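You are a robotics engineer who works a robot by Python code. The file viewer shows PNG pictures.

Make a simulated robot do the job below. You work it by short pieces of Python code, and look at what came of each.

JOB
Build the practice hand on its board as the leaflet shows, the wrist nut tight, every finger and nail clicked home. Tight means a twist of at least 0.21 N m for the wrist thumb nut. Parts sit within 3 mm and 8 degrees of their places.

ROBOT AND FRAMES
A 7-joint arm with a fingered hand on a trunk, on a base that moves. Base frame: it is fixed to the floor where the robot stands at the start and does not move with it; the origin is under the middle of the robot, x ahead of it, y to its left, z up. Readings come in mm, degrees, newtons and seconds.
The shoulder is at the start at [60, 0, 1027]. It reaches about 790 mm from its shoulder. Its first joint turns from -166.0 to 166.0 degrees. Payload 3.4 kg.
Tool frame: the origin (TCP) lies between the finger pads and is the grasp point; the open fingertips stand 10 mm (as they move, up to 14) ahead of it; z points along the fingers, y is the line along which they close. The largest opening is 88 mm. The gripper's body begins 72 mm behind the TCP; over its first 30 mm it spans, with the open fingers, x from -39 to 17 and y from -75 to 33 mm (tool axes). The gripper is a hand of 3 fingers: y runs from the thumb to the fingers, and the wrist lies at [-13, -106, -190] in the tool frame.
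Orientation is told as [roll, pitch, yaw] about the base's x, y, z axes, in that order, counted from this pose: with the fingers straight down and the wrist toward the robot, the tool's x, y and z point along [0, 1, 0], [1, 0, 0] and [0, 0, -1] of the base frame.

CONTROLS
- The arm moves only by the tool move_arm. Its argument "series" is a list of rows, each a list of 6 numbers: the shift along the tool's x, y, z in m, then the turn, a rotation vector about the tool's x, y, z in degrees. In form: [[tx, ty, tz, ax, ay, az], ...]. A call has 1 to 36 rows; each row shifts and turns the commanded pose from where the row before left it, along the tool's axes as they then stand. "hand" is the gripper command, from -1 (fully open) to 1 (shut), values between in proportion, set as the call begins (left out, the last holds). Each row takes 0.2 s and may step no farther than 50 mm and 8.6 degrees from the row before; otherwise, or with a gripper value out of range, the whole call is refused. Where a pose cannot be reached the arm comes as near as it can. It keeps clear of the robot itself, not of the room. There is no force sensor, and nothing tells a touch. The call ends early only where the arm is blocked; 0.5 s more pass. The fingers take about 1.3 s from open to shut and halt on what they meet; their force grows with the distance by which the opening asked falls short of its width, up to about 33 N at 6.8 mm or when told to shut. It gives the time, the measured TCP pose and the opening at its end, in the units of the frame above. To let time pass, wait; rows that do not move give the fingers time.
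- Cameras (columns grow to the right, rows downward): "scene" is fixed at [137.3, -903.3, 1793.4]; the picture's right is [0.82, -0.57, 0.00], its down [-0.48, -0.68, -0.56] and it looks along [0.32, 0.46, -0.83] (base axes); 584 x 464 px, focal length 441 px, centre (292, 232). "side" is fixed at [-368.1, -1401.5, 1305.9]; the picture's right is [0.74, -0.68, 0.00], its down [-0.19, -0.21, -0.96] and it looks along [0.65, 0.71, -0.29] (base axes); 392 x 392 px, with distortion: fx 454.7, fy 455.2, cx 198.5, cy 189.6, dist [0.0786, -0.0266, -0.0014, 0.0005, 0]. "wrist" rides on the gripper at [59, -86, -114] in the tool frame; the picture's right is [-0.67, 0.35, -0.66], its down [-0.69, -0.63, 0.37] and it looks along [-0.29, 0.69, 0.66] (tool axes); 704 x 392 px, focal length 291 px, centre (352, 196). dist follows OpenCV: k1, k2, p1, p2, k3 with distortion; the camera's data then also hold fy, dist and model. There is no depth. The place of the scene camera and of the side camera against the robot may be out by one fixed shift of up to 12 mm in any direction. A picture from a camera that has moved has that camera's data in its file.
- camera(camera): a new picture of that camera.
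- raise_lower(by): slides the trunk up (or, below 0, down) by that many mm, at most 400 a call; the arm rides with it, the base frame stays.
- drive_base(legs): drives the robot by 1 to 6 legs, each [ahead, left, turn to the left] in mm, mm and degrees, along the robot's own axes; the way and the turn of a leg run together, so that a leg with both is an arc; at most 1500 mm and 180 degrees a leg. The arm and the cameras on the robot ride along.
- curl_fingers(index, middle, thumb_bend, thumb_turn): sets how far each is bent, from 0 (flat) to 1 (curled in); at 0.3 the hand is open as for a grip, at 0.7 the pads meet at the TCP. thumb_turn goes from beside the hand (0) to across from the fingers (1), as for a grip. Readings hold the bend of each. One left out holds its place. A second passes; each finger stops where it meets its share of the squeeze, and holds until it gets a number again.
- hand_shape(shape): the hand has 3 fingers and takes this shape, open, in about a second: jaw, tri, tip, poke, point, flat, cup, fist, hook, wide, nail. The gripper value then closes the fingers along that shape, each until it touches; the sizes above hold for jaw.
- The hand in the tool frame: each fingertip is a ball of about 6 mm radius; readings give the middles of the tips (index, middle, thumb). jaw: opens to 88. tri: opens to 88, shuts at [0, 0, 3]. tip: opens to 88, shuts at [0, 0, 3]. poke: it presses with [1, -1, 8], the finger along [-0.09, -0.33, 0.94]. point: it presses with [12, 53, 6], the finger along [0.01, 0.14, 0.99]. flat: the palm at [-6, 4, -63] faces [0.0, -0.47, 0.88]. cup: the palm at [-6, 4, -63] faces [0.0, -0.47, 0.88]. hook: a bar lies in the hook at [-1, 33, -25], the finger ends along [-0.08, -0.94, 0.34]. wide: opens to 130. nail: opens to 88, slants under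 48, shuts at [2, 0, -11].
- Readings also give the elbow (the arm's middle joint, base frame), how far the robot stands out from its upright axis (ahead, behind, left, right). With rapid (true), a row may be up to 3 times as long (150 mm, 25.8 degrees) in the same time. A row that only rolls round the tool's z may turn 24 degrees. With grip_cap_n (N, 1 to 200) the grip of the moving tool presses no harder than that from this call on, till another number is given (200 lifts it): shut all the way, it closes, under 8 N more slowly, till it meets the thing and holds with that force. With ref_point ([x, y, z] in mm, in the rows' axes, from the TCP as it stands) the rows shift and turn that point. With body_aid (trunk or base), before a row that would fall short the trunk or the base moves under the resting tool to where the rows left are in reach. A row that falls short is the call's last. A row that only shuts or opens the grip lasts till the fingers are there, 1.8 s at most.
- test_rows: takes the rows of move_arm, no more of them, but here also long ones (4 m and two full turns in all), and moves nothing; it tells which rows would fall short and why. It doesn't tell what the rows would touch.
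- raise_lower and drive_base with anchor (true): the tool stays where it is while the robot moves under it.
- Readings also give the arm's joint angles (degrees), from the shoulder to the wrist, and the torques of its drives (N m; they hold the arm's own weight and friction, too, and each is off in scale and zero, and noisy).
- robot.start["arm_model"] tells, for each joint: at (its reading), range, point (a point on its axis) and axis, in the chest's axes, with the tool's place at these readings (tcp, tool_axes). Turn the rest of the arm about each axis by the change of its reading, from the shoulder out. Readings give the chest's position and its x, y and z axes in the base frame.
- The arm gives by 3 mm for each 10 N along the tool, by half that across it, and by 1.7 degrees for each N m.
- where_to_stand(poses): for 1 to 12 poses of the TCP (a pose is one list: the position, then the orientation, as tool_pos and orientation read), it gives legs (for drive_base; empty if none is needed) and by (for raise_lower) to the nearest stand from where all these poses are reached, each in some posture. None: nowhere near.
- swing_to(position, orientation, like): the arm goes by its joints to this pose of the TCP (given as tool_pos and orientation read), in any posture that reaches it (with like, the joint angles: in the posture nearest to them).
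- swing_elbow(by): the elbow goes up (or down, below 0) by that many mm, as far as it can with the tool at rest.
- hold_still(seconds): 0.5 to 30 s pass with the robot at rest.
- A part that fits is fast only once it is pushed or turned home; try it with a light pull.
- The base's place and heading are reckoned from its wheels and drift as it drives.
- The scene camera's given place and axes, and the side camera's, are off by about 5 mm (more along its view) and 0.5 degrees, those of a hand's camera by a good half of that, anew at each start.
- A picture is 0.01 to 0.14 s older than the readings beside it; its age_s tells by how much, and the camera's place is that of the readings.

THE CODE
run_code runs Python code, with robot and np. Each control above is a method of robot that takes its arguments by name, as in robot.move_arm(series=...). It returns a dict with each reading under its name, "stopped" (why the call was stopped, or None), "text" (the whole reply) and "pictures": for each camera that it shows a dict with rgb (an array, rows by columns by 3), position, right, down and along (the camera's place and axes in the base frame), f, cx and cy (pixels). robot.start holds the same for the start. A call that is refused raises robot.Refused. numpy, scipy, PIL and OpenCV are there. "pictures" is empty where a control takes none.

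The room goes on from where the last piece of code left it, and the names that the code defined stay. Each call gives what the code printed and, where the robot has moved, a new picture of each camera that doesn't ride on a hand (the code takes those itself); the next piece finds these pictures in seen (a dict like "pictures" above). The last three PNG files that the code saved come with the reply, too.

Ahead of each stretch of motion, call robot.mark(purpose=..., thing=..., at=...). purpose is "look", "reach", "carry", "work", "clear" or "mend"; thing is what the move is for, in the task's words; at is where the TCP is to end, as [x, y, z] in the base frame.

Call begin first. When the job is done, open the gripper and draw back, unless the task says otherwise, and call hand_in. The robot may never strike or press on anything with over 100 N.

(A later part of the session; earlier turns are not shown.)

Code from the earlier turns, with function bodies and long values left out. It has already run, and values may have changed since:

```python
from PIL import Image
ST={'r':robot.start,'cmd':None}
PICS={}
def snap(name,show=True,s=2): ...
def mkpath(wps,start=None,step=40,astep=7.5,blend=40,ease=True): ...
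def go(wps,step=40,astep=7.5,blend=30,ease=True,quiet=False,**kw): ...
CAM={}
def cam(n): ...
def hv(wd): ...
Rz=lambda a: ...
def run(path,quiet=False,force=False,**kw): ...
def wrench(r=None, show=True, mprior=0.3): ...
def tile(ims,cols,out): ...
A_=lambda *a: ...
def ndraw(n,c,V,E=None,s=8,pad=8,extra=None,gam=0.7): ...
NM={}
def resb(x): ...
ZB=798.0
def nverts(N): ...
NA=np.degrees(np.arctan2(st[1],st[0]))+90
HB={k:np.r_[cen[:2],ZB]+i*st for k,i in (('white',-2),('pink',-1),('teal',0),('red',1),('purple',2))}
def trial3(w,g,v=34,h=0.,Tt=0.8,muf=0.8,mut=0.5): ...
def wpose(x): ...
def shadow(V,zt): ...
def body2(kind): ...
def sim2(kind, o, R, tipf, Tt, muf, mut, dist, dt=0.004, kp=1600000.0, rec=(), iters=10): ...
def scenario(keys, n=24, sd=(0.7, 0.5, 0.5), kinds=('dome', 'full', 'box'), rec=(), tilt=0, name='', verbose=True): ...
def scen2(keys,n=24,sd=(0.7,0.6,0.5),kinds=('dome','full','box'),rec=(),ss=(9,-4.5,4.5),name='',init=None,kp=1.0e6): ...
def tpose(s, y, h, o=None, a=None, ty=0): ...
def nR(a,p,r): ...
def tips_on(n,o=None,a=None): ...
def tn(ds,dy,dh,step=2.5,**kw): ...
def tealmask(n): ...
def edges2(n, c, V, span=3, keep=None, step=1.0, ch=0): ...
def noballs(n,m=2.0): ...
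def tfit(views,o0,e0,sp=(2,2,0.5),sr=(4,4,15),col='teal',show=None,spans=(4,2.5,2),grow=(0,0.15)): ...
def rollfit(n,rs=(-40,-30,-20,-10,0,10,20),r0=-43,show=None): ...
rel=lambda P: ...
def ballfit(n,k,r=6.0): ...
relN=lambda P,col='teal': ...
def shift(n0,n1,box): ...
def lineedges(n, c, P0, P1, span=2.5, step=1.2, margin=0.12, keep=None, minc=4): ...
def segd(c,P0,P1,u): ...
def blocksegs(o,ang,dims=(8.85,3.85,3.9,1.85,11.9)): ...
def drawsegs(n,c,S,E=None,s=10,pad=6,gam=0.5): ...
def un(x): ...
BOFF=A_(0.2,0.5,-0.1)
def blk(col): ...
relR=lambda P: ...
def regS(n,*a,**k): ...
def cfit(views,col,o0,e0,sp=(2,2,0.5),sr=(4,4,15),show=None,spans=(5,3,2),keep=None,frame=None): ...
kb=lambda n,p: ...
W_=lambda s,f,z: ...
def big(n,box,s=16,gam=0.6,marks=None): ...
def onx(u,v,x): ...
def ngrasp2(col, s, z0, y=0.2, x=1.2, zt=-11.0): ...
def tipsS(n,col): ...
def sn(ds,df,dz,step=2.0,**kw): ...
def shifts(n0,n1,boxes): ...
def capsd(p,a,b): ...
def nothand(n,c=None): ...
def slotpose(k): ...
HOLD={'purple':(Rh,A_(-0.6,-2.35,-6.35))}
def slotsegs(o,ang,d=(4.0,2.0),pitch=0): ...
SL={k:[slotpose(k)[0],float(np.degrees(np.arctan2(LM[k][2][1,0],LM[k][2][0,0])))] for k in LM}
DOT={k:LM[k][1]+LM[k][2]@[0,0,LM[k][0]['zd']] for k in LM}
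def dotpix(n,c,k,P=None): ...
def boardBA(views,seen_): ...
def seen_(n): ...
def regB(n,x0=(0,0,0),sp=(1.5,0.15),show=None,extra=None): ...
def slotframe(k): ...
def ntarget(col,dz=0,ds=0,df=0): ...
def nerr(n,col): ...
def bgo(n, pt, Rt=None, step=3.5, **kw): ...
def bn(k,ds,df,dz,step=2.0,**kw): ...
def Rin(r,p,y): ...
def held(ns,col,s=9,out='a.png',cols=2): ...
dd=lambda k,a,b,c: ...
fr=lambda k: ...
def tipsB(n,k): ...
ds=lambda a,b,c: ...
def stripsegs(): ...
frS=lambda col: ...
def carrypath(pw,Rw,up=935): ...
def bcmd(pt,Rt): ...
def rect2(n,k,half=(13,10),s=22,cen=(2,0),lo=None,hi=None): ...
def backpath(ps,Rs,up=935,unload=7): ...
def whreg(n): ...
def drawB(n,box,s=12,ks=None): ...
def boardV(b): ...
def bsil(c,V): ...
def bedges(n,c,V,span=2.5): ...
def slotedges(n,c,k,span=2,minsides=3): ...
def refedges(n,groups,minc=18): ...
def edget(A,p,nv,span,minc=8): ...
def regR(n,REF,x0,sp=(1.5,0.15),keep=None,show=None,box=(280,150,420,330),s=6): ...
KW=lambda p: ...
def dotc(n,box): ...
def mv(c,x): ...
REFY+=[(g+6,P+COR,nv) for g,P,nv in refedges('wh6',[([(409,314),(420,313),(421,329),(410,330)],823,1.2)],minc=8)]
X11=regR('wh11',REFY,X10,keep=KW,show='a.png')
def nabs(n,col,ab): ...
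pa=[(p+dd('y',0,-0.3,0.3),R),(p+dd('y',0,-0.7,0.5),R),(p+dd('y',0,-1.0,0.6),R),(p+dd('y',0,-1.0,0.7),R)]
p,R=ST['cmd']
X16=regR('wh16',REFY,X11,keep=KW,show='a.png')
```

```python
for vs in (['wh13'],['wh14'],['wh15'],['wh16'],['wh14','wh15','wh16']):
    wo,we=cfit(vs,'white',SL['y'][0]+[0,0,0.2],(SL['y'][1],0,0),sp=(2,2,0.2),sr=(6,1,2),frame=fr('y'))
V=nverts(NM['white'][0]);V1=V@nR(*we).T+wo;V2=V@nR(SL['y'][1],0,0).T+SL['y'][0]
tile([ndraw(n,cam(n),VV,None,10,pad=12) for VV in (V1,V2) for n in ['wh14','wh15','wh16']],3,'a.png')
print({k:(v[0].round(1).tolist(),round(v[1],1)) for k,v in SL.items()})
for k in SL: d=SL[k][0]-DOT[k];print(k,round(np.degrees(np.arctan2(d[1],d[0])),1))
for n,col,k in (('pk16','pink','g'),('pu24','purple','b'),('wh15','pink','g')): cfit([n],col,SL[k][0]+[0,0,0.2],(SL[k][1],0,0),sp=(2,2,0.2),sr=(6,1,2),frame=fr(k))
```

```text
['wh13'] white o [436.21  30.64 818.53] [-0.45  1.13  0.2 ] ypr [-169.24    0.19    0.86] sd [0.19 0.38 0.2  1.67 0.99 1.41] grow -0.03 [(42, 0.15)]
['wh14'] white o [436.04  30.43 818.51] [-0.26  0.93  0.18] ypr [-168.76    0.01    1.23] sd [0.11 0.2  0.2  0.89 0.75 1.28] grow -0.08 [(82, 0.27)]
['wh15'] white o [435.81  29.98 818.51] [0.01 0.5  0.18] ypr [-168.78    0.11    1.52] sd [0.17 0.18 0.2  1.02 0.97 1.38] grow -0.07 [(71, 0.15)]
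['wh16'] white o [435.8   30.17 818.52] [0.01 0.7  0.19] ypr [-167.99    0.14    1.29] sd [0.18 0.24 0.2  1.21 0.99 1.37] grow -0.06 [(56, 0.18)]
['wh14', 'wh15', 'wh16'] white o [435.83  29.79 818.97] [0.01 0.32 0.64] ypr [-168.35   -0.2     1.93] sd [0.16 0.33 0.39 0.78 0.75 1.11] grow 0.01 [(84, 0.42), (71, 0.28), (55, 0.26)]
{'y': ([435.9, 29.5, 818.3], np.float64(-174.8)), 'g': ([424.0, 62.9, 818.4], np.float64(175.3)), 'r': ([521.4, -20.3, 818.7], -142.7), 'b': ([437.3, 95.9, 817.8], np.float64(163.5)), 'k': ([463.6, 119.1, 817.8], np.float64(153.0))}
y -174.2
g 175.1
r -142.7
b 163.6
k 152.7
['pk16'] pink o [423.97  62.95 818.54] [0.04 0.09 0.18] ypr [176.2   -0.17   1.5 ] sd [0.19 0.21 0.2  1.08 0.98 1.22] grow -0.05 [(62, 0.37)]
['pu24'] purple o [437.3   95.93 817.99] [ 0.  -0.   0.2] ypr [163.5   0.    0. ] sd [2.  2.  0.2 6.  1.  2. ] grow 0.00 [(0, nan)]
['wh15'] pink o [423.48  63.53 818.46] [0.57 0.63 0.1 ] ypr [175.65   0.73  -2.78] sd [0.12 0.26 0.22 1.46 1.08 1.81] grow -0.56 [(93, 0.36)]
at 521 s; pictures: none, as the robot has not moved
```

```python
print([n for n in PICS if n.startswith('wh')],NA)
for n in ['wh0','wh1','wh2']:
    if n in CAM: cfit([n],'white',np.r_[HB['white'][:2],ZB]+Rz(NA)@[BOFF[0],0.35,0.2],(NA,0,0),sp=(2,2,0.2),sr=(6,1,2),frame=frS('white'))
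for n in ['wh5','wh8','wh10','wh11','wh12']:
    c=cam(n);Rh,th=HOLD['white'];cfit([n],'white',c['tp']+c['tR']@th,(SL['y'][1],0,0),sp=(2,2,0.2),sr=(6,1,2),frame=fr('y'))
ims=[ndraw(n,cam(n),VV,None,10,pad=12) for VV in (V1,V2) for n in ['wh14','wh15','wh16']];print([i.size for i in ims])
tile(ims,3,'wa.png')
```

```text
['wh0', 'wh1', 'wh2', 'wh3', 'wh4', 'wh5', 'wh6', 'wh7', 'wh8', 'wh9', 'wh10', 'wh11', 'wh12', 'wh13', 'wh14', 'wh15', 'wh16'] 161.2321342009372
['wh0'] white o [ 343.01 -712.31  798.2 ] [-0.08  0.2   0.2 ] ypr [161.44   0.15   0.13] sd [0.17 0.16 0.2  0.95 0.96 1.29] grow 0.00 [(72, 0.1)]
['wh1'] white o [ 343.05 -712.25  798.2 ] [-0.1   0.28  0.2 ] ypr [161.99  -0.02  -0.04] sd [0.15 0.14 0.2  0.83 0.75 1.19] grow 0.01 [(88, 0.16)]
['wh2'] white o [ 343.09 -711.86  798.23] [-0.    0.66  0.23] ypr [163.25   0.37   0.71] sd [0.15 0.18 0.2  0.98 0.78 1.32] grow 0.04 [(62, 0.16)]
['wh5'] white o [435.84  33.48 835.33] [-0.34  3.99 17.01] ypr [-175.86   -0.61    1.08] sd [0.13 0.25 0.2  1.28 0.91 1.47] grow -0.13 [(51, 0.15)]
['wh8'] white o [435.27  30.03 822.17] [0.54 0.61 3.84] ypr [-172.89   -0.72    0.36] sd [0.12 0.26 0.2  1.26 0.88 1.39] grow -0.10 [(53, 0.18)]
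['wh10'] white o [436.78  31.12 822.28] [-1.06  1.56  3.96] ypr [-174.27   -0.11    1.01] sd [0.11 0.21 0.2  1.03 0.8  1.3 ] grow -0.07 [(61, 0.15)]
['wh11'] white o [436.11  30.82 820.32] [-0.37  1.32  1.99] ypr [-170.25    0.11    2.63] sd [0.16 0.35 0.2  1.6  0.87 1.61] grow -0.09 [(46, 0.19)]
['wh12'] white o [436.45  30.84 819.53] [-0.71  1.31  1.2 ] ypr [-170.35    0.18    1.81] sd [0.19 0.39 0.2  1.72 0.99 1.53] grow -0.07 [(43, 0.18)]
[(690, 690), (670, 670), (690, 670), (680, 710), (670, 690), (670, 710)]
at 521 s; pictures: none, as the robot has not moved
```

```python
p,R=ST['cmd'];go([(p+dd('y',0.3,0.2,-2.2),R),(p+dd('y',0.3,2.0,-2.4),R)],step=1.2,blend=0.6);wrench();snap('wh17',show=False);X17=regR('wh17',REFY,X16,keep=KW,show='a.png');tipsB('wh17','y')
wo,we=cfit(['wh17'],'white',SL['y'][0]+[0,0,0.2],(SL['y'][1],0,0),sp=(2,2,0.2),sr=(6,1,2),frame=fr('y'))
```

```text
t 522.6 pos [438.3, 29.8, 816.1] ori [1.3, -2.4, 94.3] w 3.3 stop None | cmd [439.8  29.4 814.7] [ 1.2 -2.5 94. ]
   q [-23.4, 54.3, 40.6, 84.8, -3.4, 22.3, -48.6] tq [-0.59, -9.22, 2.79, -3.22, 0.01, -0.16, -0.06] chest [113.7, -452.0, 1022.2]
   F [ 0.2  1.6 -4.7] Mz 0.03 +- 0.08 resid [-0.18  2.1  -0.59  1.04 -0.15  0.05 -0.06]
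wh17 regR [-0.31  1.92  0.08 -0.41 -0.5  -0.16] sd [0.05 0.04 0.09] tp [434.17  36.15 815.62] {0: (32, 0.08), 1: (16, 0.05), 2: (5, 0.1), 3: (6, 0.33), 4: (28, 0.21), 5: (20, 0.32)}
wh17 tips (s,far,up) [[4.0, 14.5, 7.9], [2.7, -1.6, 10.0]]
['wh17'] white o [435.78  30.18 818.52] [0.03 0.71 0.19] ypr [-167.91    0.18    1.28] sd [0.19 0.25 0.2  1.22 0.99 1.39] grow -0.05 [(53, 0.15)]
at 523 s; pictures: scene, side, a.png
```

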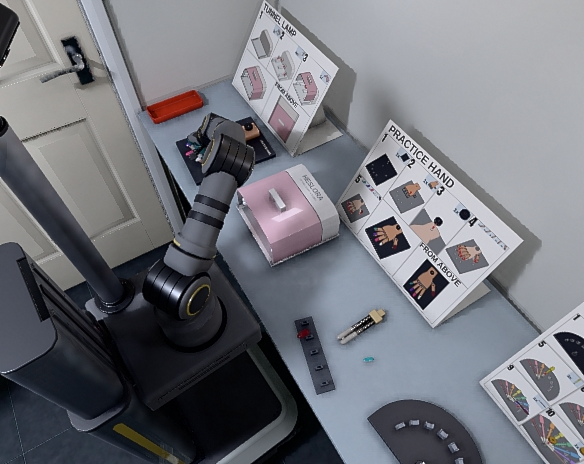

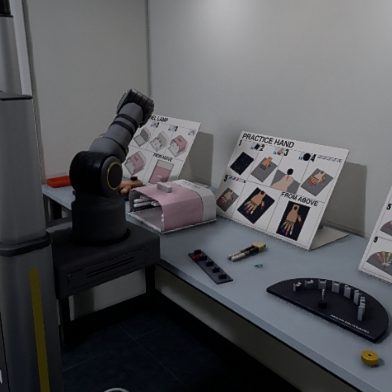

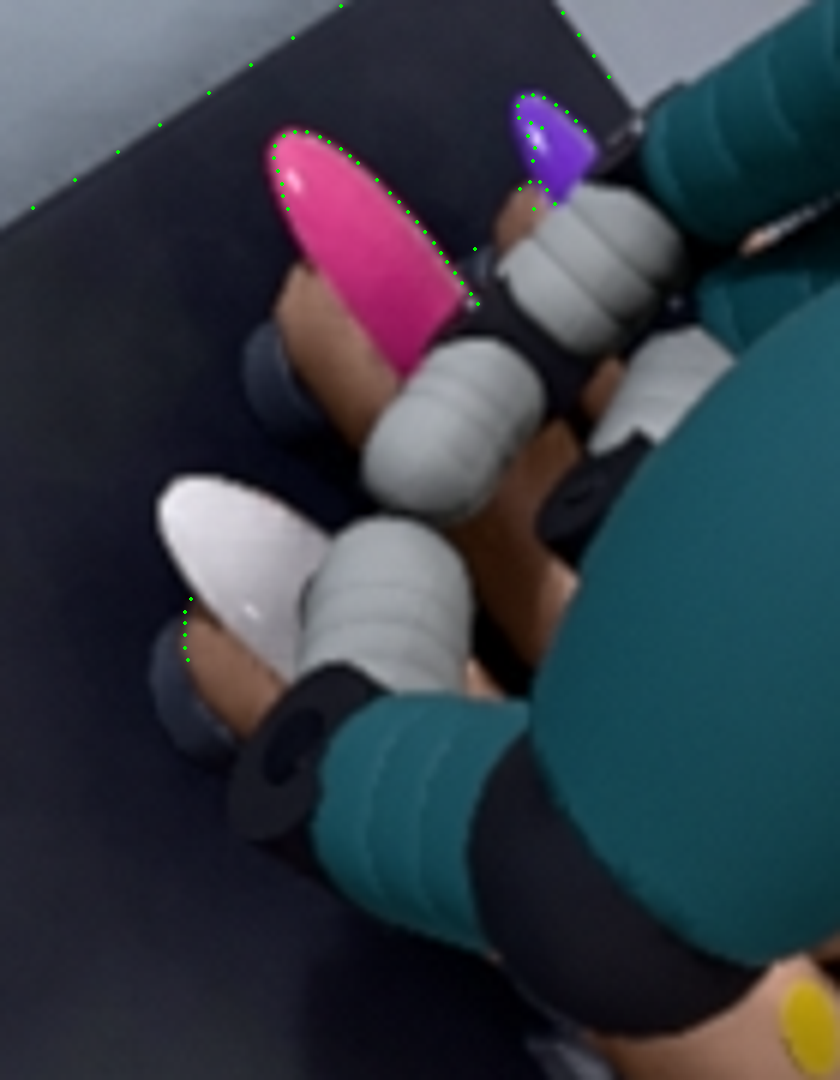

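```python
for n,col,k in (('pk12','pink','g'),('pk13','pink','g'),('pk14','pink','g'),('pk15','pink','g'),('pu13','purple','b'),('pu14','purple','b'),('pu15','purple','b'),('pu16','purple','b')): cfit([n],col,SL[k][0]+[0,0,0.2],(SL[k][1],0,0),sp=(2,2,0.2),sr=(6,1,2),frame=fr(k))
print()
for n in ['wh14','wh15','wh16','wh17']:
    cfit([n],'white',SL['y'][0]+[0,0,0.2],(SL['y'][1],0,0),sp=(2,0.3,2),sr=(1,10,2),frame=fr('y'))
    cfit([n],'white',SL['y'][0]+[0,0,0.2],(SL['y'][1],0,0),sp=(2,1,1),sr=(10,10,5),frame=fr('y'))
tile([ndraw(n,cam(n),VV,None,7,pad=12) for VV in (V1,V2) for n in ['wh14','wh15','wh16']],3,'wa.png')
```

```text
['pk12'] pink o [425.81  64.79 818.57] [-1.64  2.08  0.2 ] ypr [175.03  -0.01   1.93] sd [0.2  0.26 0.2  1.23 0.98 1.28] grow -0.05 [(53, 0.27)]
['pk13'] pink o [425.04  64.63 818.56] [-0.88  1.86  0.2 ] ypr [176.73   0.05   1.41] sd [0.21 0.27 0.2  1.23 0.98 1.29] grow -0.05 [(53, 0.4)]
['pk14'] pink o [423.25  62.47 818.45] [ 0.72 -0.45  0.09] ypr [176.17  -1.76  -1.63] sd [0.16 0.17 0.22 1.13 1.21 1.64] grow -0.51 [(95, 0.39)]
['pk15'] pink o [423.97  63.04 818.54] [0.05 0.18 0.18] ypr [176.23  -0.07   1.74] sd [0.19 0.2  0.2  1.05 0.97 1.23] grow -0.06 [(63, 0.34)]
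['pu13'] purple o [438.58  97.42 818.07] [-0.8   1.79  0.28] ypr [164.77   3.5    0.71] sd [0.16 0.22 0.21 1.52 1.4  1.56] grow 0.21 [(56, 0.29)]
['pu14'] purple o [437.86  96.79 818.06] [-0.3   0.99  0.27] ypr [166.71   1.77   0.28] sd [0.16 0.23 0.21 1.37 1.17 1.52] grow 0.22 [(55, 0.38)]
['pu15'] purple o [437.67  96.87 818.04] [-0.09  1.01  0.25] ypr [167.71   0.88   0.16] sd [0.16 0.24 0.2  1.25 0.9  1.41] grow 0.15 [(54, 0.33)]
['pu16'] purple o [437.79  96.99 818.04] [-0.17  1.15  0.25] ypr [167.24   1.1   -0.1 ] sd [0.16 0.24 0.2  1.28 0.93 1.4 ] grow 0.12 [(54, 0.29)]

['wh14'] white o [435.89  29.77 819.18] [-0.04  0.29  0.86] ypr [-170.01    0.82   -0.17] sd [0.19 0.37 0.44 1.34 1.37 1.57] grow -0.25 [(83, 0.28)]
['wh14'] white o [436.01  30.3  818.61] [-0.22  0.81  0.29] ypr [-168.55   -0.33    1.49] sd [0.32 0.67 0.76 1.59 1.52 1.69] grow -0.04 [(83, 0.26)]
['wh15'] white o [436.27  29.54 819.06] [-0.4   0.03  0.74] ypr [-174.7     6.46    1.04] sd [0.15 0.3  0.38 0.99 1.23 1.34] grow -0.04 [(72, 0.17)]
['wh15'] white o [435.9   29.91 818.58] [-0.07  0.43  0.26] ypr [-169.43    0.75    2.14] sd [0.45 0.64 0.78 3.51 3.71 1.7 ] grow -0.01 [(71, 0.16)]
['wh16'] white o [436.3   29.52 819.45] [-0.44  0.01  1.12] ypr [-174.77    7.97    0.41] sd [0.15 0.3  0.45 0.98 1.56 1.37] grow -0.01 [(53, 0.18)]
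['wh16'] white o [435.47  30.   818.69] [0.35 0.56 0.37] ypr [-165.82   -2.1     2.3 ] sd [0.73 0.66 0.81 4.58 4.91 1.92] grow -0.01 [(53, 0.16)]
['wh17'] white o [436.32  29.51 819.44] [-0.45 -0.01  1.11] ypr [-174.75    7.92    0.14] sd [0.16 0.29 0.46 0.98 1.63 1.37] grow 0.00 [(52, 0.14)]
['wh17'] white o [436.1   30.03 818.81] [-0.28  0.54  0.49] ypr [-170.7     3.53    1.11] sd [0.57 0.66 0.82 4.84 5.63 2.18] grow -0.00 [(52, 0.15)]
at 523 s; pictures: wa.png
```

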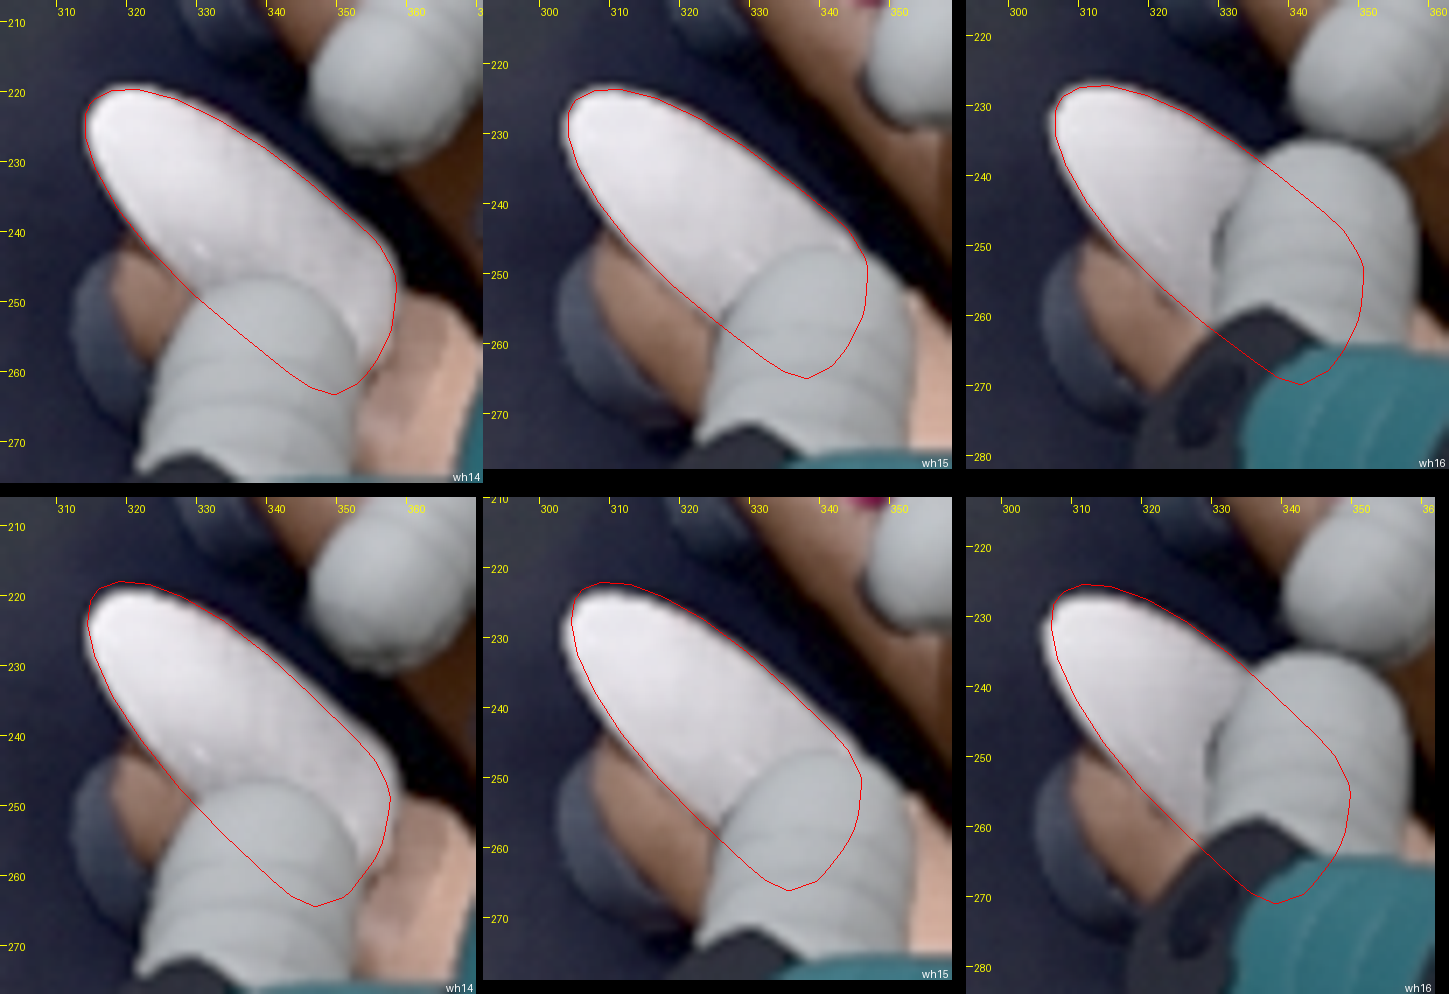

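```python
p,R=ST['cmd'];go([(p+dd('y',0.3,2.2,0.7),R)],step=1.2,blend=0.6);wrench();snap('wh18',show=False);X18=regR('wh18',REFY,X16,keep=KW,show='a.png');tipsB('wh18','y')
wo,we=cfit(['wh18'],'white',SL['y'][0]+[0,0,0.2],(SL['y'][1],0,0),sp=(2,2,0.2),sr=(6,1,2),frame=fr('y'));shifts('wh17','wh18',{'thumb':(330,236,358,262)})
```

```text
t 523.8 pos [438.3, 30.7, 816.2] ori [1.1, -2.3, 94.3] w 3.3 stop None | cmd [439.4  31.6 815.4] [ 1.2 -2.5 94. ]
   q [-23.8, 54.4, 40.4, 84.2, -3.4, 22.6, -48.4] tq [-0.86, -10.21, 3.08, -3.28, 0.09, -0.19, -0.01] chest [113.7, -452.0, 1022.2]
   F [-0.4  1.3 -3.2] Mz -0.02 +- 0.08 resid [-0.45  1.14 -0.29  1.   -0.08  0.02 -0.01]
wh18 regR [-0.06  2.04 -0.36 -0.36 -0.46 -0.15] sd [0.05 0.04 0.09] tp [434.48  37.9  816.01] {0: (34, 0.04), 1: (15, 0.05), 2: (5, 0.1), 3: (9, 0.35), 4: (29, 0.25), 5: (20, 0.25)}
wh18 tips (s,far,up) [[3.6, 16.2, 8.3], [2.6, -1.0, 8.1]]
['wh18'] white o [435.75  30.12 818.52] [0.06 0.65 0.19] ypr [-168.2     0.18    1.  ] sd [0.18 0.26 0.2  1.25 0.99 1.36] grow -0.04 [(51, 0.13)]
wh17 wh18 {'thumb': (array([-1.9,  1.1]), 0.97)}
at 524 s; pictures: scene, side, a.png
```

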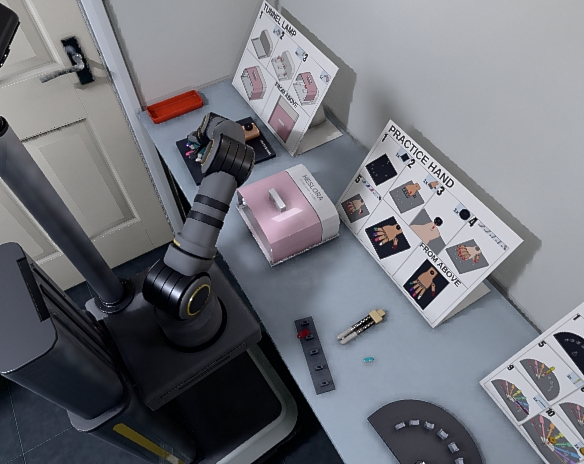

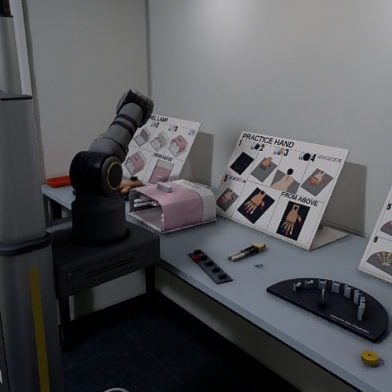

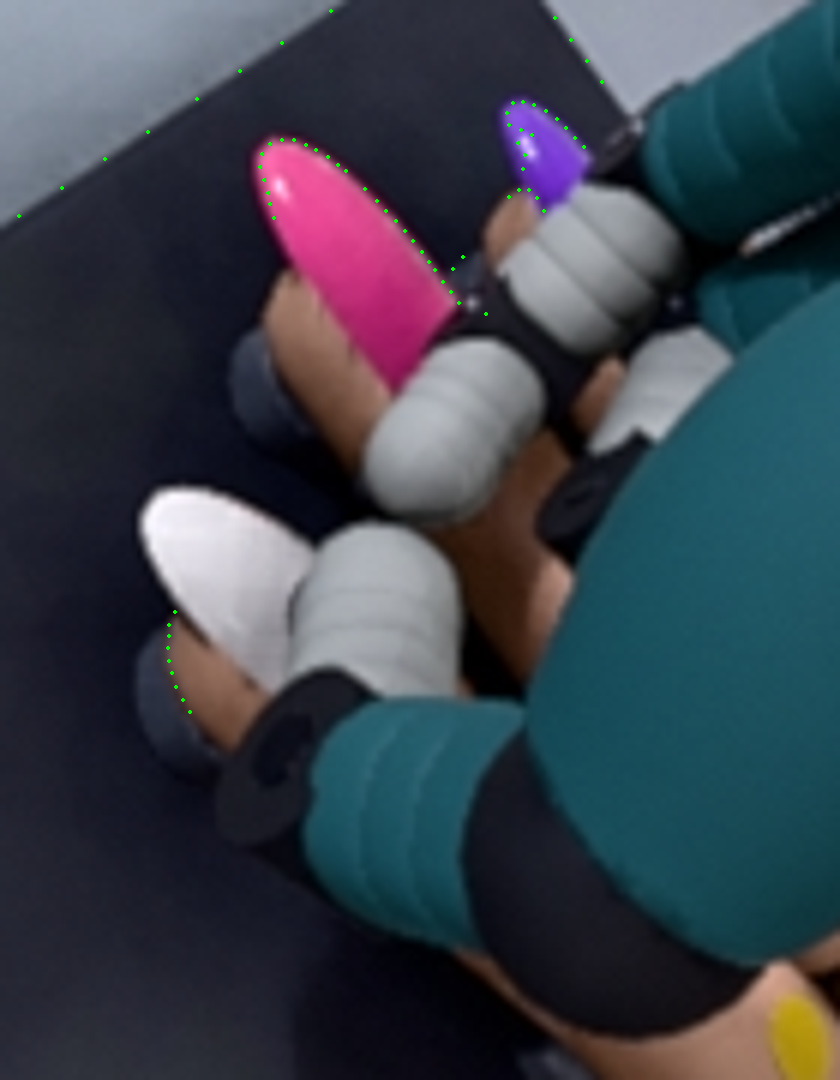

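```python
for n in ['pu14','pu15','pu16','pu17','pu18','pu19','pu20','pu21','pu22','pu23']:
    cfit([n],'purple',SL['b'][0]+[0,0,0.2],(SL['b'][1],0,0),sp=(2,2,0.2),sr=(6,1,2),frame=fr('b'));tipsB(n,'b')
for n in ['pk8','pk16','wh5','wh18']: cfit([n],'purple',SL['b'][0]+[0,0,0.2],(SL['b'][1],0,0),sp=(2,2,0.2),sr=(6,1,2),frame=fr('b'))
tile([Image.fromarray(PICS[n]['rgb'][195:295,285:385]).resize((300,300),Image.BICUBIC) for n in ['pu%d'%i for i in range(13,25)]],4,'wa.png')
```

```text
['pu14'] purple o [437.86  96.79 818.06] [-0.3   0.99  0.27] ypr [166.71   1.77   0.28] sd [0.16 0.23 0.21 1.37 1.17 1.52] grow 0.22 [(55, 0.38)]
pu14 tips (s,far,up) [[3.4, 10.0, 3.1], [2.8, -9.3, 5.1]]
['pu15'] purple o [437.67  96.87 818.04] [-0.09  1.01  0.25] ypr [167.71   0.88   0.16] sd [0.16 0.24 0.2  1.25 0.9  1.41] grow 0.15 [(54, 0.33)]
pu15 tips (s,far,up) [[3.8, 9.2, 3.1], [2.9, -9.0, 4.3]]
['pu16'] purple o [437.79  96.99 818.04] [-0.17  1.15  0.25] ypr [167.24   1.1   -0.1 ] sd [0.16 0.24 0.2  1.28 0.93 1.4 ] grow 0.12 [(54, 0.29)]
pu16 tips (s,far,up) [[3.2, 9.9, 3.2], [3.2, -9.4, 5.5]]
['pu17'] purple o [439.42  99.01 818.11] [-1.16  3.56  0.32] ypr [163.13   5.68   0.53] sd [0.16 0.22 0.22 1.81 1.83 1.76] grow 0.64 [(57, 0.22)]
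pu17 tips (s,far,up) [[3.8, 9.7, 6.8], [3.1, -9.4, 7.6]]
['pu18'] purple o [438.    96.88 818.05] [-0.41  1.12  0.26] ypr [166.68   1.35  -0.17] sd [0.15 0.22 0.2  1.25 0.99 1.44] grow 0.18 [(57, 0.36)]
pu18 tips (s,far,up) [[2.7, 9.5, 3.6], [2.1, -9.6, 4.3]]
['pu19'] purple o [437.51  96.79 817.98] [0.04 0.89 0.2 ] ypr [167.63  -0.13   0.03] sd [0.19 0.19 0.2  1.04 0.99 1.3 ] grow 0.01 [(60, 0.34)]
pu19 tips (s,far,up) [[2.1, 16.5, 13.3], [3.1, -11.1, 14.1]]
['pu20'] purple o [437.54  96.87 817.99] [0.03 0.97 0.2 ] ypr [167.79  -0.04  -0.25] sd [0.19 0.19 0.2  1.04 0.98 1.25] grow 0.03 [(57, 0.27)]
pu20 tips (s,far,up) [[1.7, 13.4, 10.1], [1.0, -2.5, 10.7]]
['pu21'] purple o [437.34  96.86 817.98] [0.22 0.9  0.2 ] ypr [167.92   0.01   0.4 ] sd [0.19 0.21 0.2  1.13 0.98 1.26] grow -0.01 [(54, 0.34)]
pu21 tips (s,far,up) [[2.5, 14.2, 6.5], [1.4, -2.2, 8.2]]
['pu22'] purple o [437.4   96.99 817.99] [0.2  1.05 0.2 ] ypr [168.4    0.06   0.33] sd [0.2  0.2  0.2  1.1  0.98 1.24] grow -0.00 [(55, 0.2)]
pu22 tips (s,far,up) [[2.7, 13.5, 6.6], [1.1, -1.4, 8.6]]
['pu23'] purple o [437.3   95.93 817.99] [ 0.  -0.   0.2] ypr [163.5   0.    0. ] sd [2.  2.  0.2 6.  1.  2. ] grow 0.00 [(0, nan)]
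pu23 tips (s,far,up) [[17.4, 15.0, 6.1], [16.1, -1.0, 9.0]]
['pk8'] purple o [437.99  96.73 818.05] [-0.44  0.97  0.26] ypr [166.9    0.79  -0.72] sd [0.16 0.4  0.2  1.95 1.1  1.75] grow 0.37 [(34, 0.73)]
['pk16'] purple o [437.75  96.62 818.  ] [-0.24  0.79  0.22] ypr [167.42   0.06  -1.69] sd [0.25 0.58 0.2  2.51 0.98 1.71] grow 0.09 [(31, 0.29)]
['wh5'] purple o [437.61  96.93 818.  ] [-0.01  1.05  0.22] ypr [168.77   0.22  -1.37] sd [0.22 0.37 0.2  1.94 1.   1.66] grow 0.11 [(44, 0.37)]
['wh18'] purple o [437.51  97.51 818.01] [0.25 1.57 0.23] ypr [169.47   0.23  -1.85] sd [0.24 0.61 0.2  2.79 1.   1.85] grow 0.14 [(33, 0.29)]
at 524 s; pictures: wa.png
```

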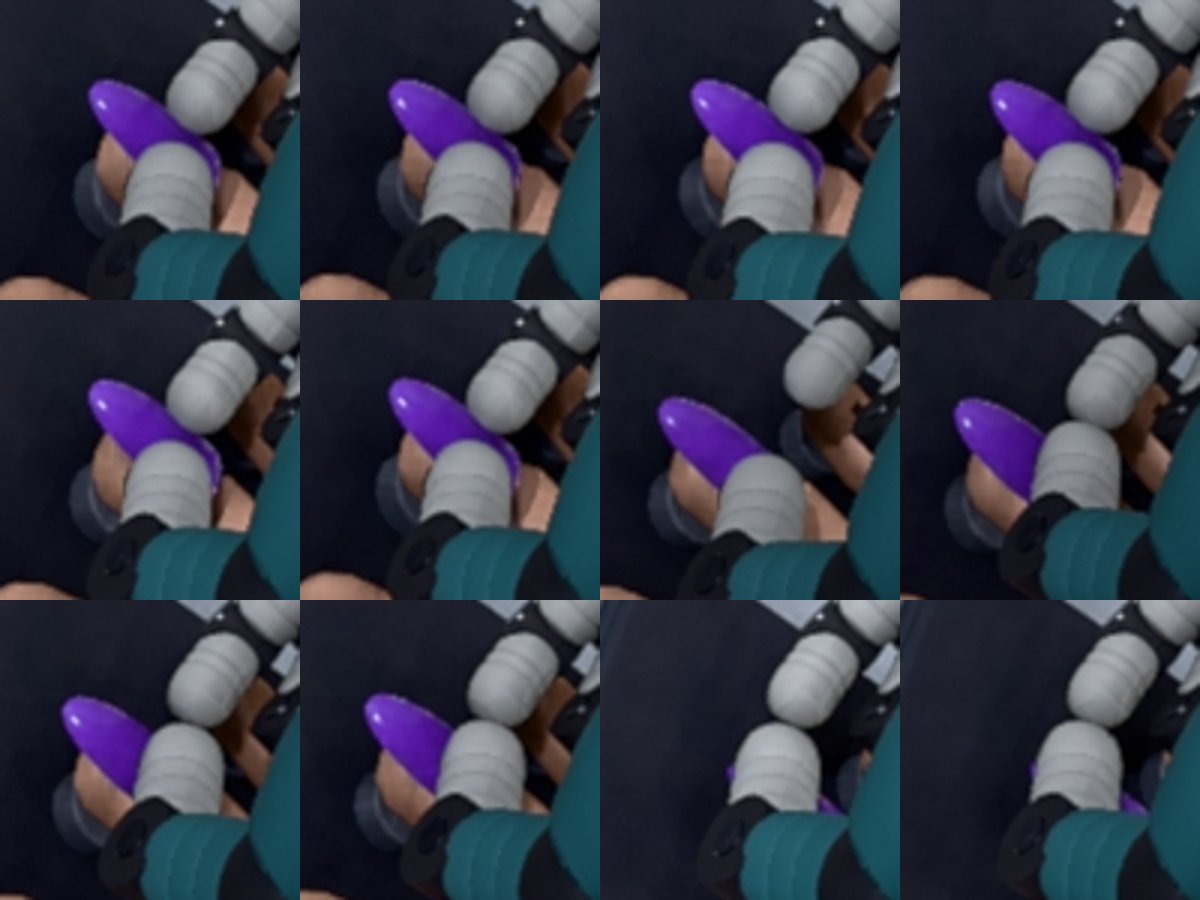

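```python
V=nverts(NM['white'][0]);Vf=V.reshape(-1,3)
for s_ in (0,4,8,10,12,14): m=np.abs(Vf[:,0]-s_)<1.0;print(s_,np.abs(Vf[m,1]).max().round(1),Vf[m,2].min().round(1),Vf[m,2].max().round(1)) if m.any() else 0
c=cam('wh18');thb=A_(1.7,-14.3,-11.9);now=fr('y')(c['tp']+c['tR']@thb);print(now,Vf[:,0].max())
d=A_(10.5,-13.2,4.0)-now;print(d)
p,R=ST['cmd'];robot.mark(purpose='mend',thing='square the white nail',at=[float(v) for v in (p+dd('y',*d)).round(0)])
pa=mkpath([(p+dd('y',0,-0.5,3.5),R),(p+dd('y',d[0]*0.6,d[1]*0.7,4.0),R),(p+dd('y',d[0],d[1],3.0),R)],step=3,blend=1.5)
run(pa,hand=hv(15));wrench();snap('wh19',show=False);X19=regR('wh19',REFY,X16,keep=KW,show='a.png');tipsB('wh19','y')
wo,we=cfit(['wh19'],'white',SL['y'][0]+[0,0,0.2],(SL['y'][1],0,0),sp=(2,2,0.2),sr=(6,1,2),frame=fr('y'))
```

```text
8 6.8 -2.0 4.4
12 6.1 -1.8 4.1
[ 1.6 -6.2  9.1] 20.13713762624014
[ 8.9 -7.  -5.1]
t 525.4 pos [429.1, 26.6, 818.1] ori [1.2, -2.4, 94.3] w 15.5 stop None | cmd [430.8  24.3 818.4] [ 1.2 -2.5 94. ]
   q [-22.8, 52.6, 41.0, 88.0, -3.1, 20.8, -48.1] tq [0.04, -11.36, 3.67, -3.94, 0.15, -0.3, -0.01] chest [113.9, -451.6, 1022.1]
   F [ 0.1 -0.4  0.6] Mz -0.02 +- 0.08 resid [ 0.45 -0.37  0.29  0.3  -0.   -0.09 -0.01]
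wh19 regR [-0.25  1.09 -1.1  -0.62  0.24 -0.17] sd [0.08 0.04 0.14] tp [425.54  31.69 817.1 ] {0: (31, 0.09), 1: (16, 0.07), 2: (3, 0.09), 4: (22, 0.2), 5: (6, 0.3)}
wh19 tips (s,far,up) [[12.5, 16.5, 8.9], [10.1, -12.5, 9.5]]
['wh19'] white o [436.2   29.87 818.52] [-0.37  0.37  0.19] ypr [-169.8    -0.08   -0.44] sd [0.16 0.22 0.2  0.94 0.8  1.61] grow -0.02 [(59, 0.15)]
at 525 s; pictures: scene, side, a.png
```

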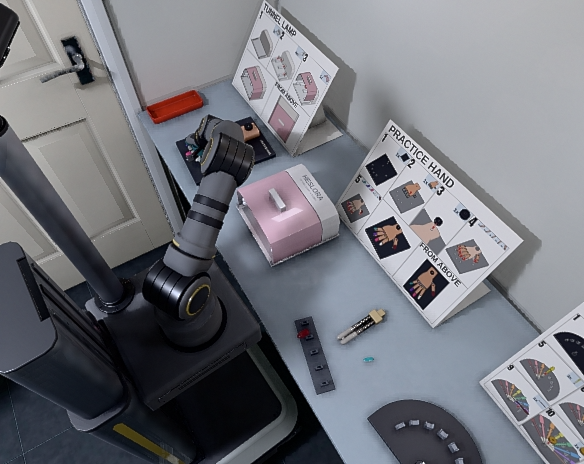

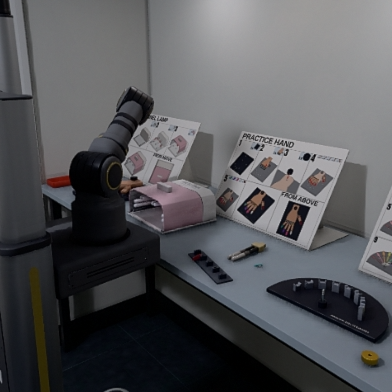

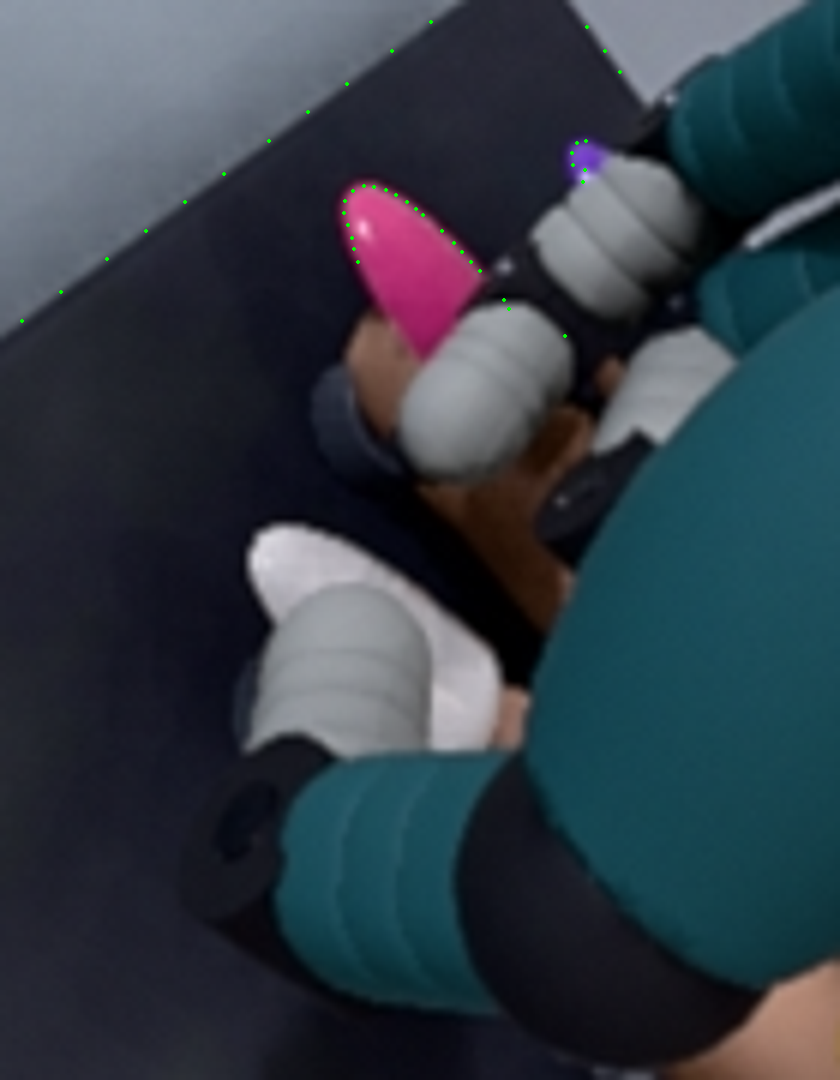

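```python
p,R=ST['cmd'];go([(p+dd('y',1.5,-0.3,-3.0),R),(p+dd('y',2.0,0.2,-5.0),R),(p+dd('y',2.0,1.8,-5.2),R)],step=2,blend=1);wrench();snap('wh20',show=False);X20=regR('wh20',REFY,X16,keep=KW,show='a.png');tipsB('wh20','y')
wo,we=cfit(['wh20'],'white',SL['y'][0]+[0,0,0.2],(SL['y'][1],0,0),sp=(2,2,0.2),sr=(6,1,2),frame=fr('y'));shifts('wh19','wh20',{'thumb':(322,250,352,275)})
```

```text
t 526.5 pos [426.4, 25.7, 813.3] ori [1.2, -2.4, 94.3] w 15.5 stop None | cmd [428.7  26.1 813.2] [ 1.2 -2.5 94. ]
   q [-23.2, 53.0, 40.8, 88.1, -3.2, 20.2, -48.0] tq [-0.74, -10.51, 3.38, -4.37, 0.13, -0.15, 0.03] chest [113.9, -451.6, 1022.1]
   F [-0.2  0.5 -0.7] Mz -0.01 +- 0.08 resid [-0.33  0.52 -0.   -0.15 -0.02  0.06  0.03]
wh20 regR [ 0.25  1.97 -0.03 -0.76  0.14 -0.2 ] sd [0.1  0.04 0.18] tp [423.37  31.68 813.34] {0: (31, 0.07), 1: (15, 0.05), 2: (3, 0.04), 4: (23, 0.45)}
wh20 tips (s,far,up) [[14.7, 16.8, 5.0], [13.5, -10.7, 5.9]]
['wh20'] white o [436.34  29.96 818.53] [-0.52  0.44  0.21] ypr [-170.67    0.07   -0.41] sd [0.22 0.29 0.2  1.27 0.98 1.92] grow 0.02 [(35, 0.11)]
wh19 wh20 {'thumb': (array([ 0.4, -0.4]), 0.898)}
at 526 s; pictures: scene, side, a.png
```

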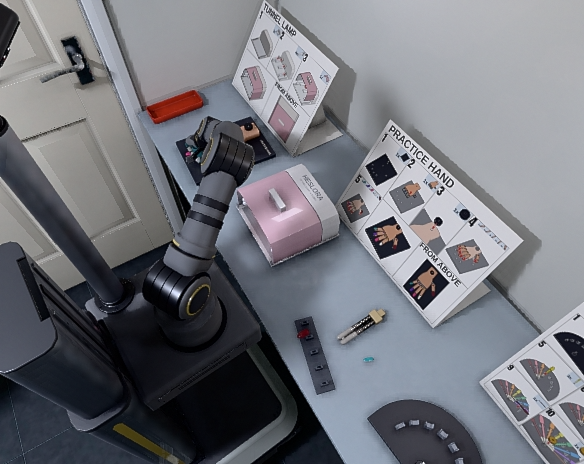

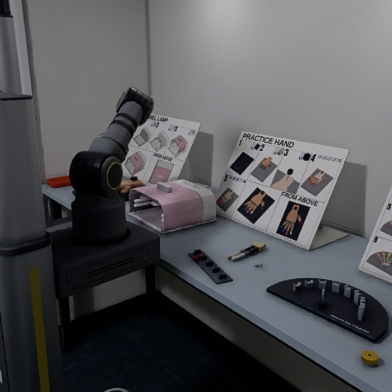

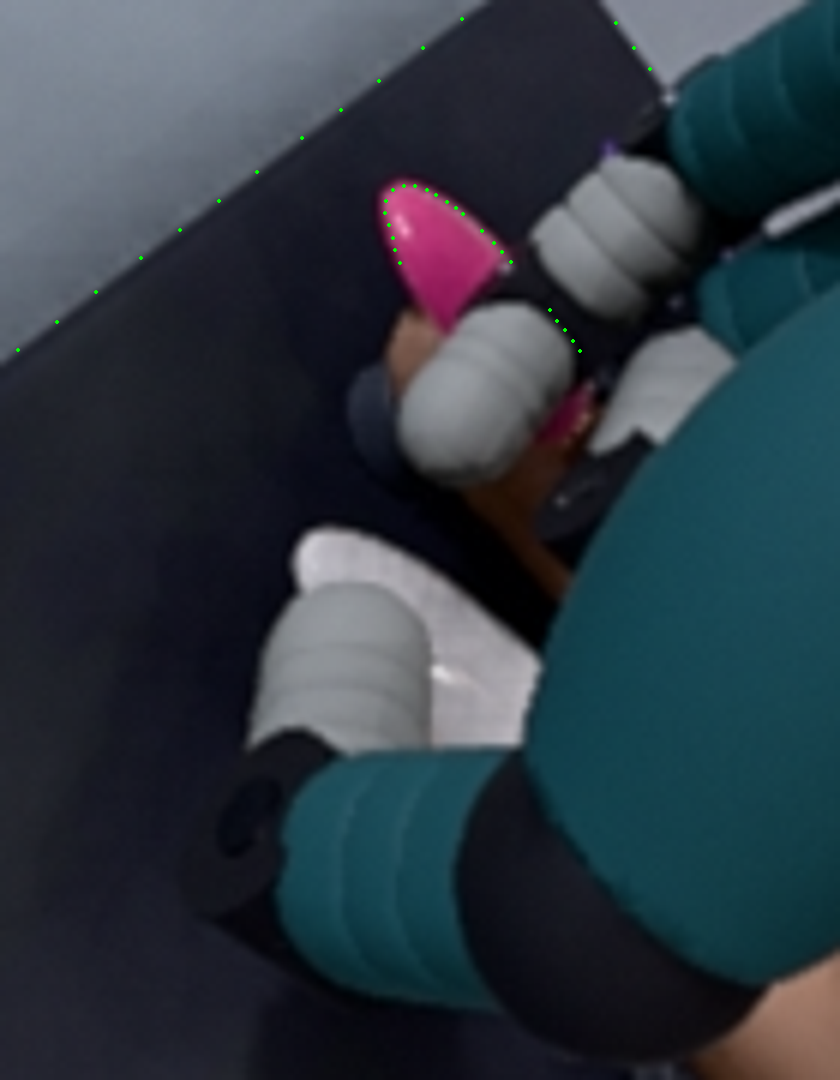

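```python
p,R=ST['cmd'];go([(p+dd('y',0,0.4,-1.2),R),(p+dd('y',0,2.0,-1.4),R)],step=1.2,blend=0.6);wrench();snap('wh21',show=False);X21=regR('wh21',REFY,X20,keep=KW,show='a.png');tipsB('wh21','y')
wo,we=cfit(['wh21'],'white',SL['y'][0]+[0,0,0.2],(SL['y'][1],0,0),sp=(2,2,0.2),sr=(6,1,2),frame=fr('y'));shifts('wh20','wh21',{'thumb':(318,258,352,280),'wtip':(324,234,348,246),'pink':(338,176,362,198)})
```

```text
t 527.4 pos [427.2, 27.7, 811.1] ori [1.3, -2.3, 94.4] w 15.5 stop None | cmd [428.6  28.1 811.8] [ 1.2 -2.5 94. ]
   q [-23.7, 53.3, 40.5, 87.6, -3.3, 20.2, -47.8] tq [-0.76, -10.44, 3.35, -4.41, 0.12, -0.29, 0.03] chest [113.8, -451.6, 1022.1]
   F [ 0.1  1.3 -1.4] Mz -0.03 +- 0.08 resid [-0.35  0.65 -0.02 -0.18 -0.03 -0.08  0.03]
wh21 regR [-0.39  1.45  0.06 -0.7   0.33 -0.24] sd [0.07 0.04 0.14] tp [422.65  33.79 811.66] {0: (31, 0.07), 1: (14, 0.08), 2: (2, 0.01), 4: (22, 0.38)}
wh21 tips (s,far,up) [[15.2, 18.9, 3.4], [13.9, -8.6, 4.2]]
['wh21'] white o [436.43  30.01 818.53] [-0.61  0.48  0.21] ypr [-171.15    0.11    0.05] sd [0.24 0.28 0.2  1.28 0.98 1.97] grow -0.01 [(35, 0.1)]
wh20 wh21 {'thumb': (array([-0.1,  0. ]), 0.999), 'wtip': (array([1.1, 2.4]), 0.994), 'pink': (array([0.8, 1.4]), 0.985)}
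at 527 s; pictures: scene, side, a.png
```

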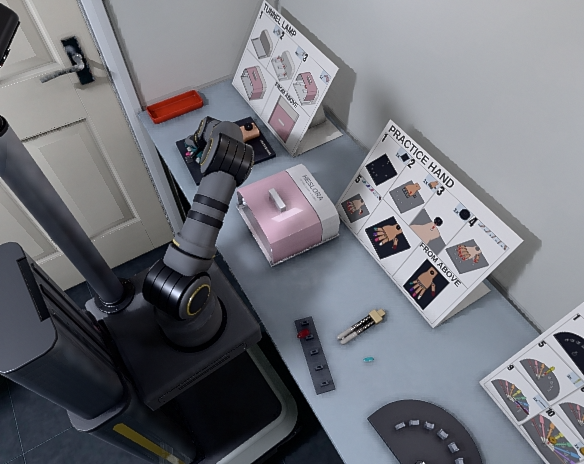

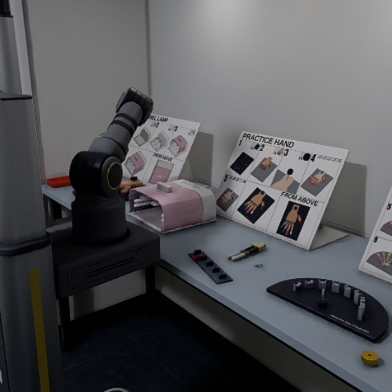

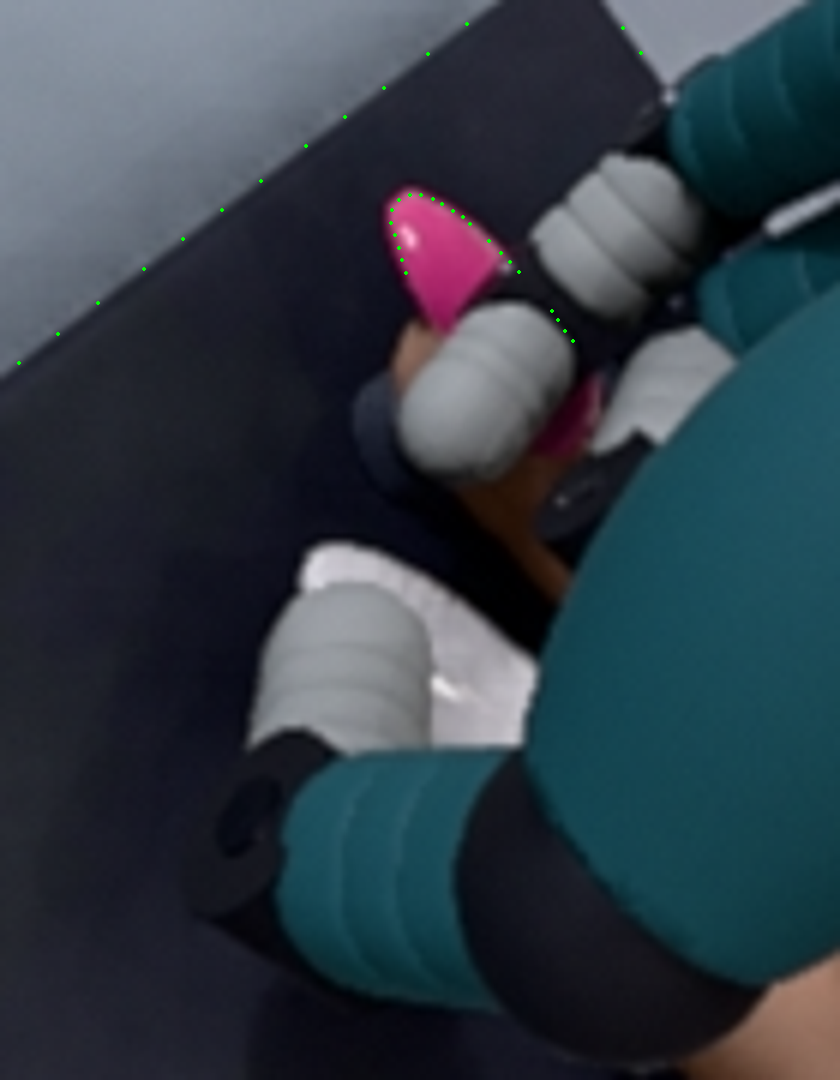

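```python
bn('y',-0.4,1.6,0.2,step=1.2);wrench();snap('wh22',show=False);X22=regR('wh22',REFY,X21,keep=KW,show='a.png');tipsB('wh22','y')
wo,we=cfit(['wh22'],'white',SL['y'][0]+[0,0,0.2],(SL['y'][1],0,0),sp=(2,2,0.2),sr=(6,1,2),frame=fr('y'));shifts('wh21','wh22',{'thumb':(318,258,352,280),'idx':(344,200,376,232),'wtip':(326,236,350,246),'pink':(338,176,362,198)})
```

```text
t 528.1 pos [426.2, 30.4, 812.5] ori [1.2, -2.4, 94.4] w 15.5 stop None | cmd [429.   29.7 812. ] [ 1.2 -2.5 94. ]
   q [-24.0, 53.6, 40.4, 86.9, -3.3, 20.4, -47.7] tq [-0.21, -10.87, 3.45, -5.13, 0.07, -0.53, -0.07] chest [113.7, -451.7, 1022.1]
   F [ 1.3  1.7 -0.5] Mz 0.07 +- 0.08 resid [ 0.2   0.27  0.08 -0.88 -0.08 -0.32 -0.07]
wh22 regR [ 0.19  1.09 -0.98 -0.64  0.67 -0.21] sd [0.07 0.04 0.13] tp [422.78  35.68 811.52] {0: (31, 0.06), 1: (13, 0.09), 2: (2, 0.02), 4: (23, 0.23)}
wh22 tips (s,far,up) [[14.5, 20.1, 3.2], [12.8, -7.9, 3.2]]
['wh22'] white o [436.48  29.76 818.53] [-0.64  0.23  0.21] ypr [-171.76    0.08   -0.08] sd [0.21 0.26 0.2  1.2  0.98 1.9 ] grow 0.01 [(39, 0.11)]
wh21 wh22 {'thumb': (array([-0.4,  1.1]), 0.998), 'idx': (array([-0.3,  0.3]), 0.989), 'wtip': (array([-1.7,  2.1]), 0.996), 'pink': (array([-1.8,  1.6]), 0.995)}
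at 528 s; pictures: scene, side, a.png
```

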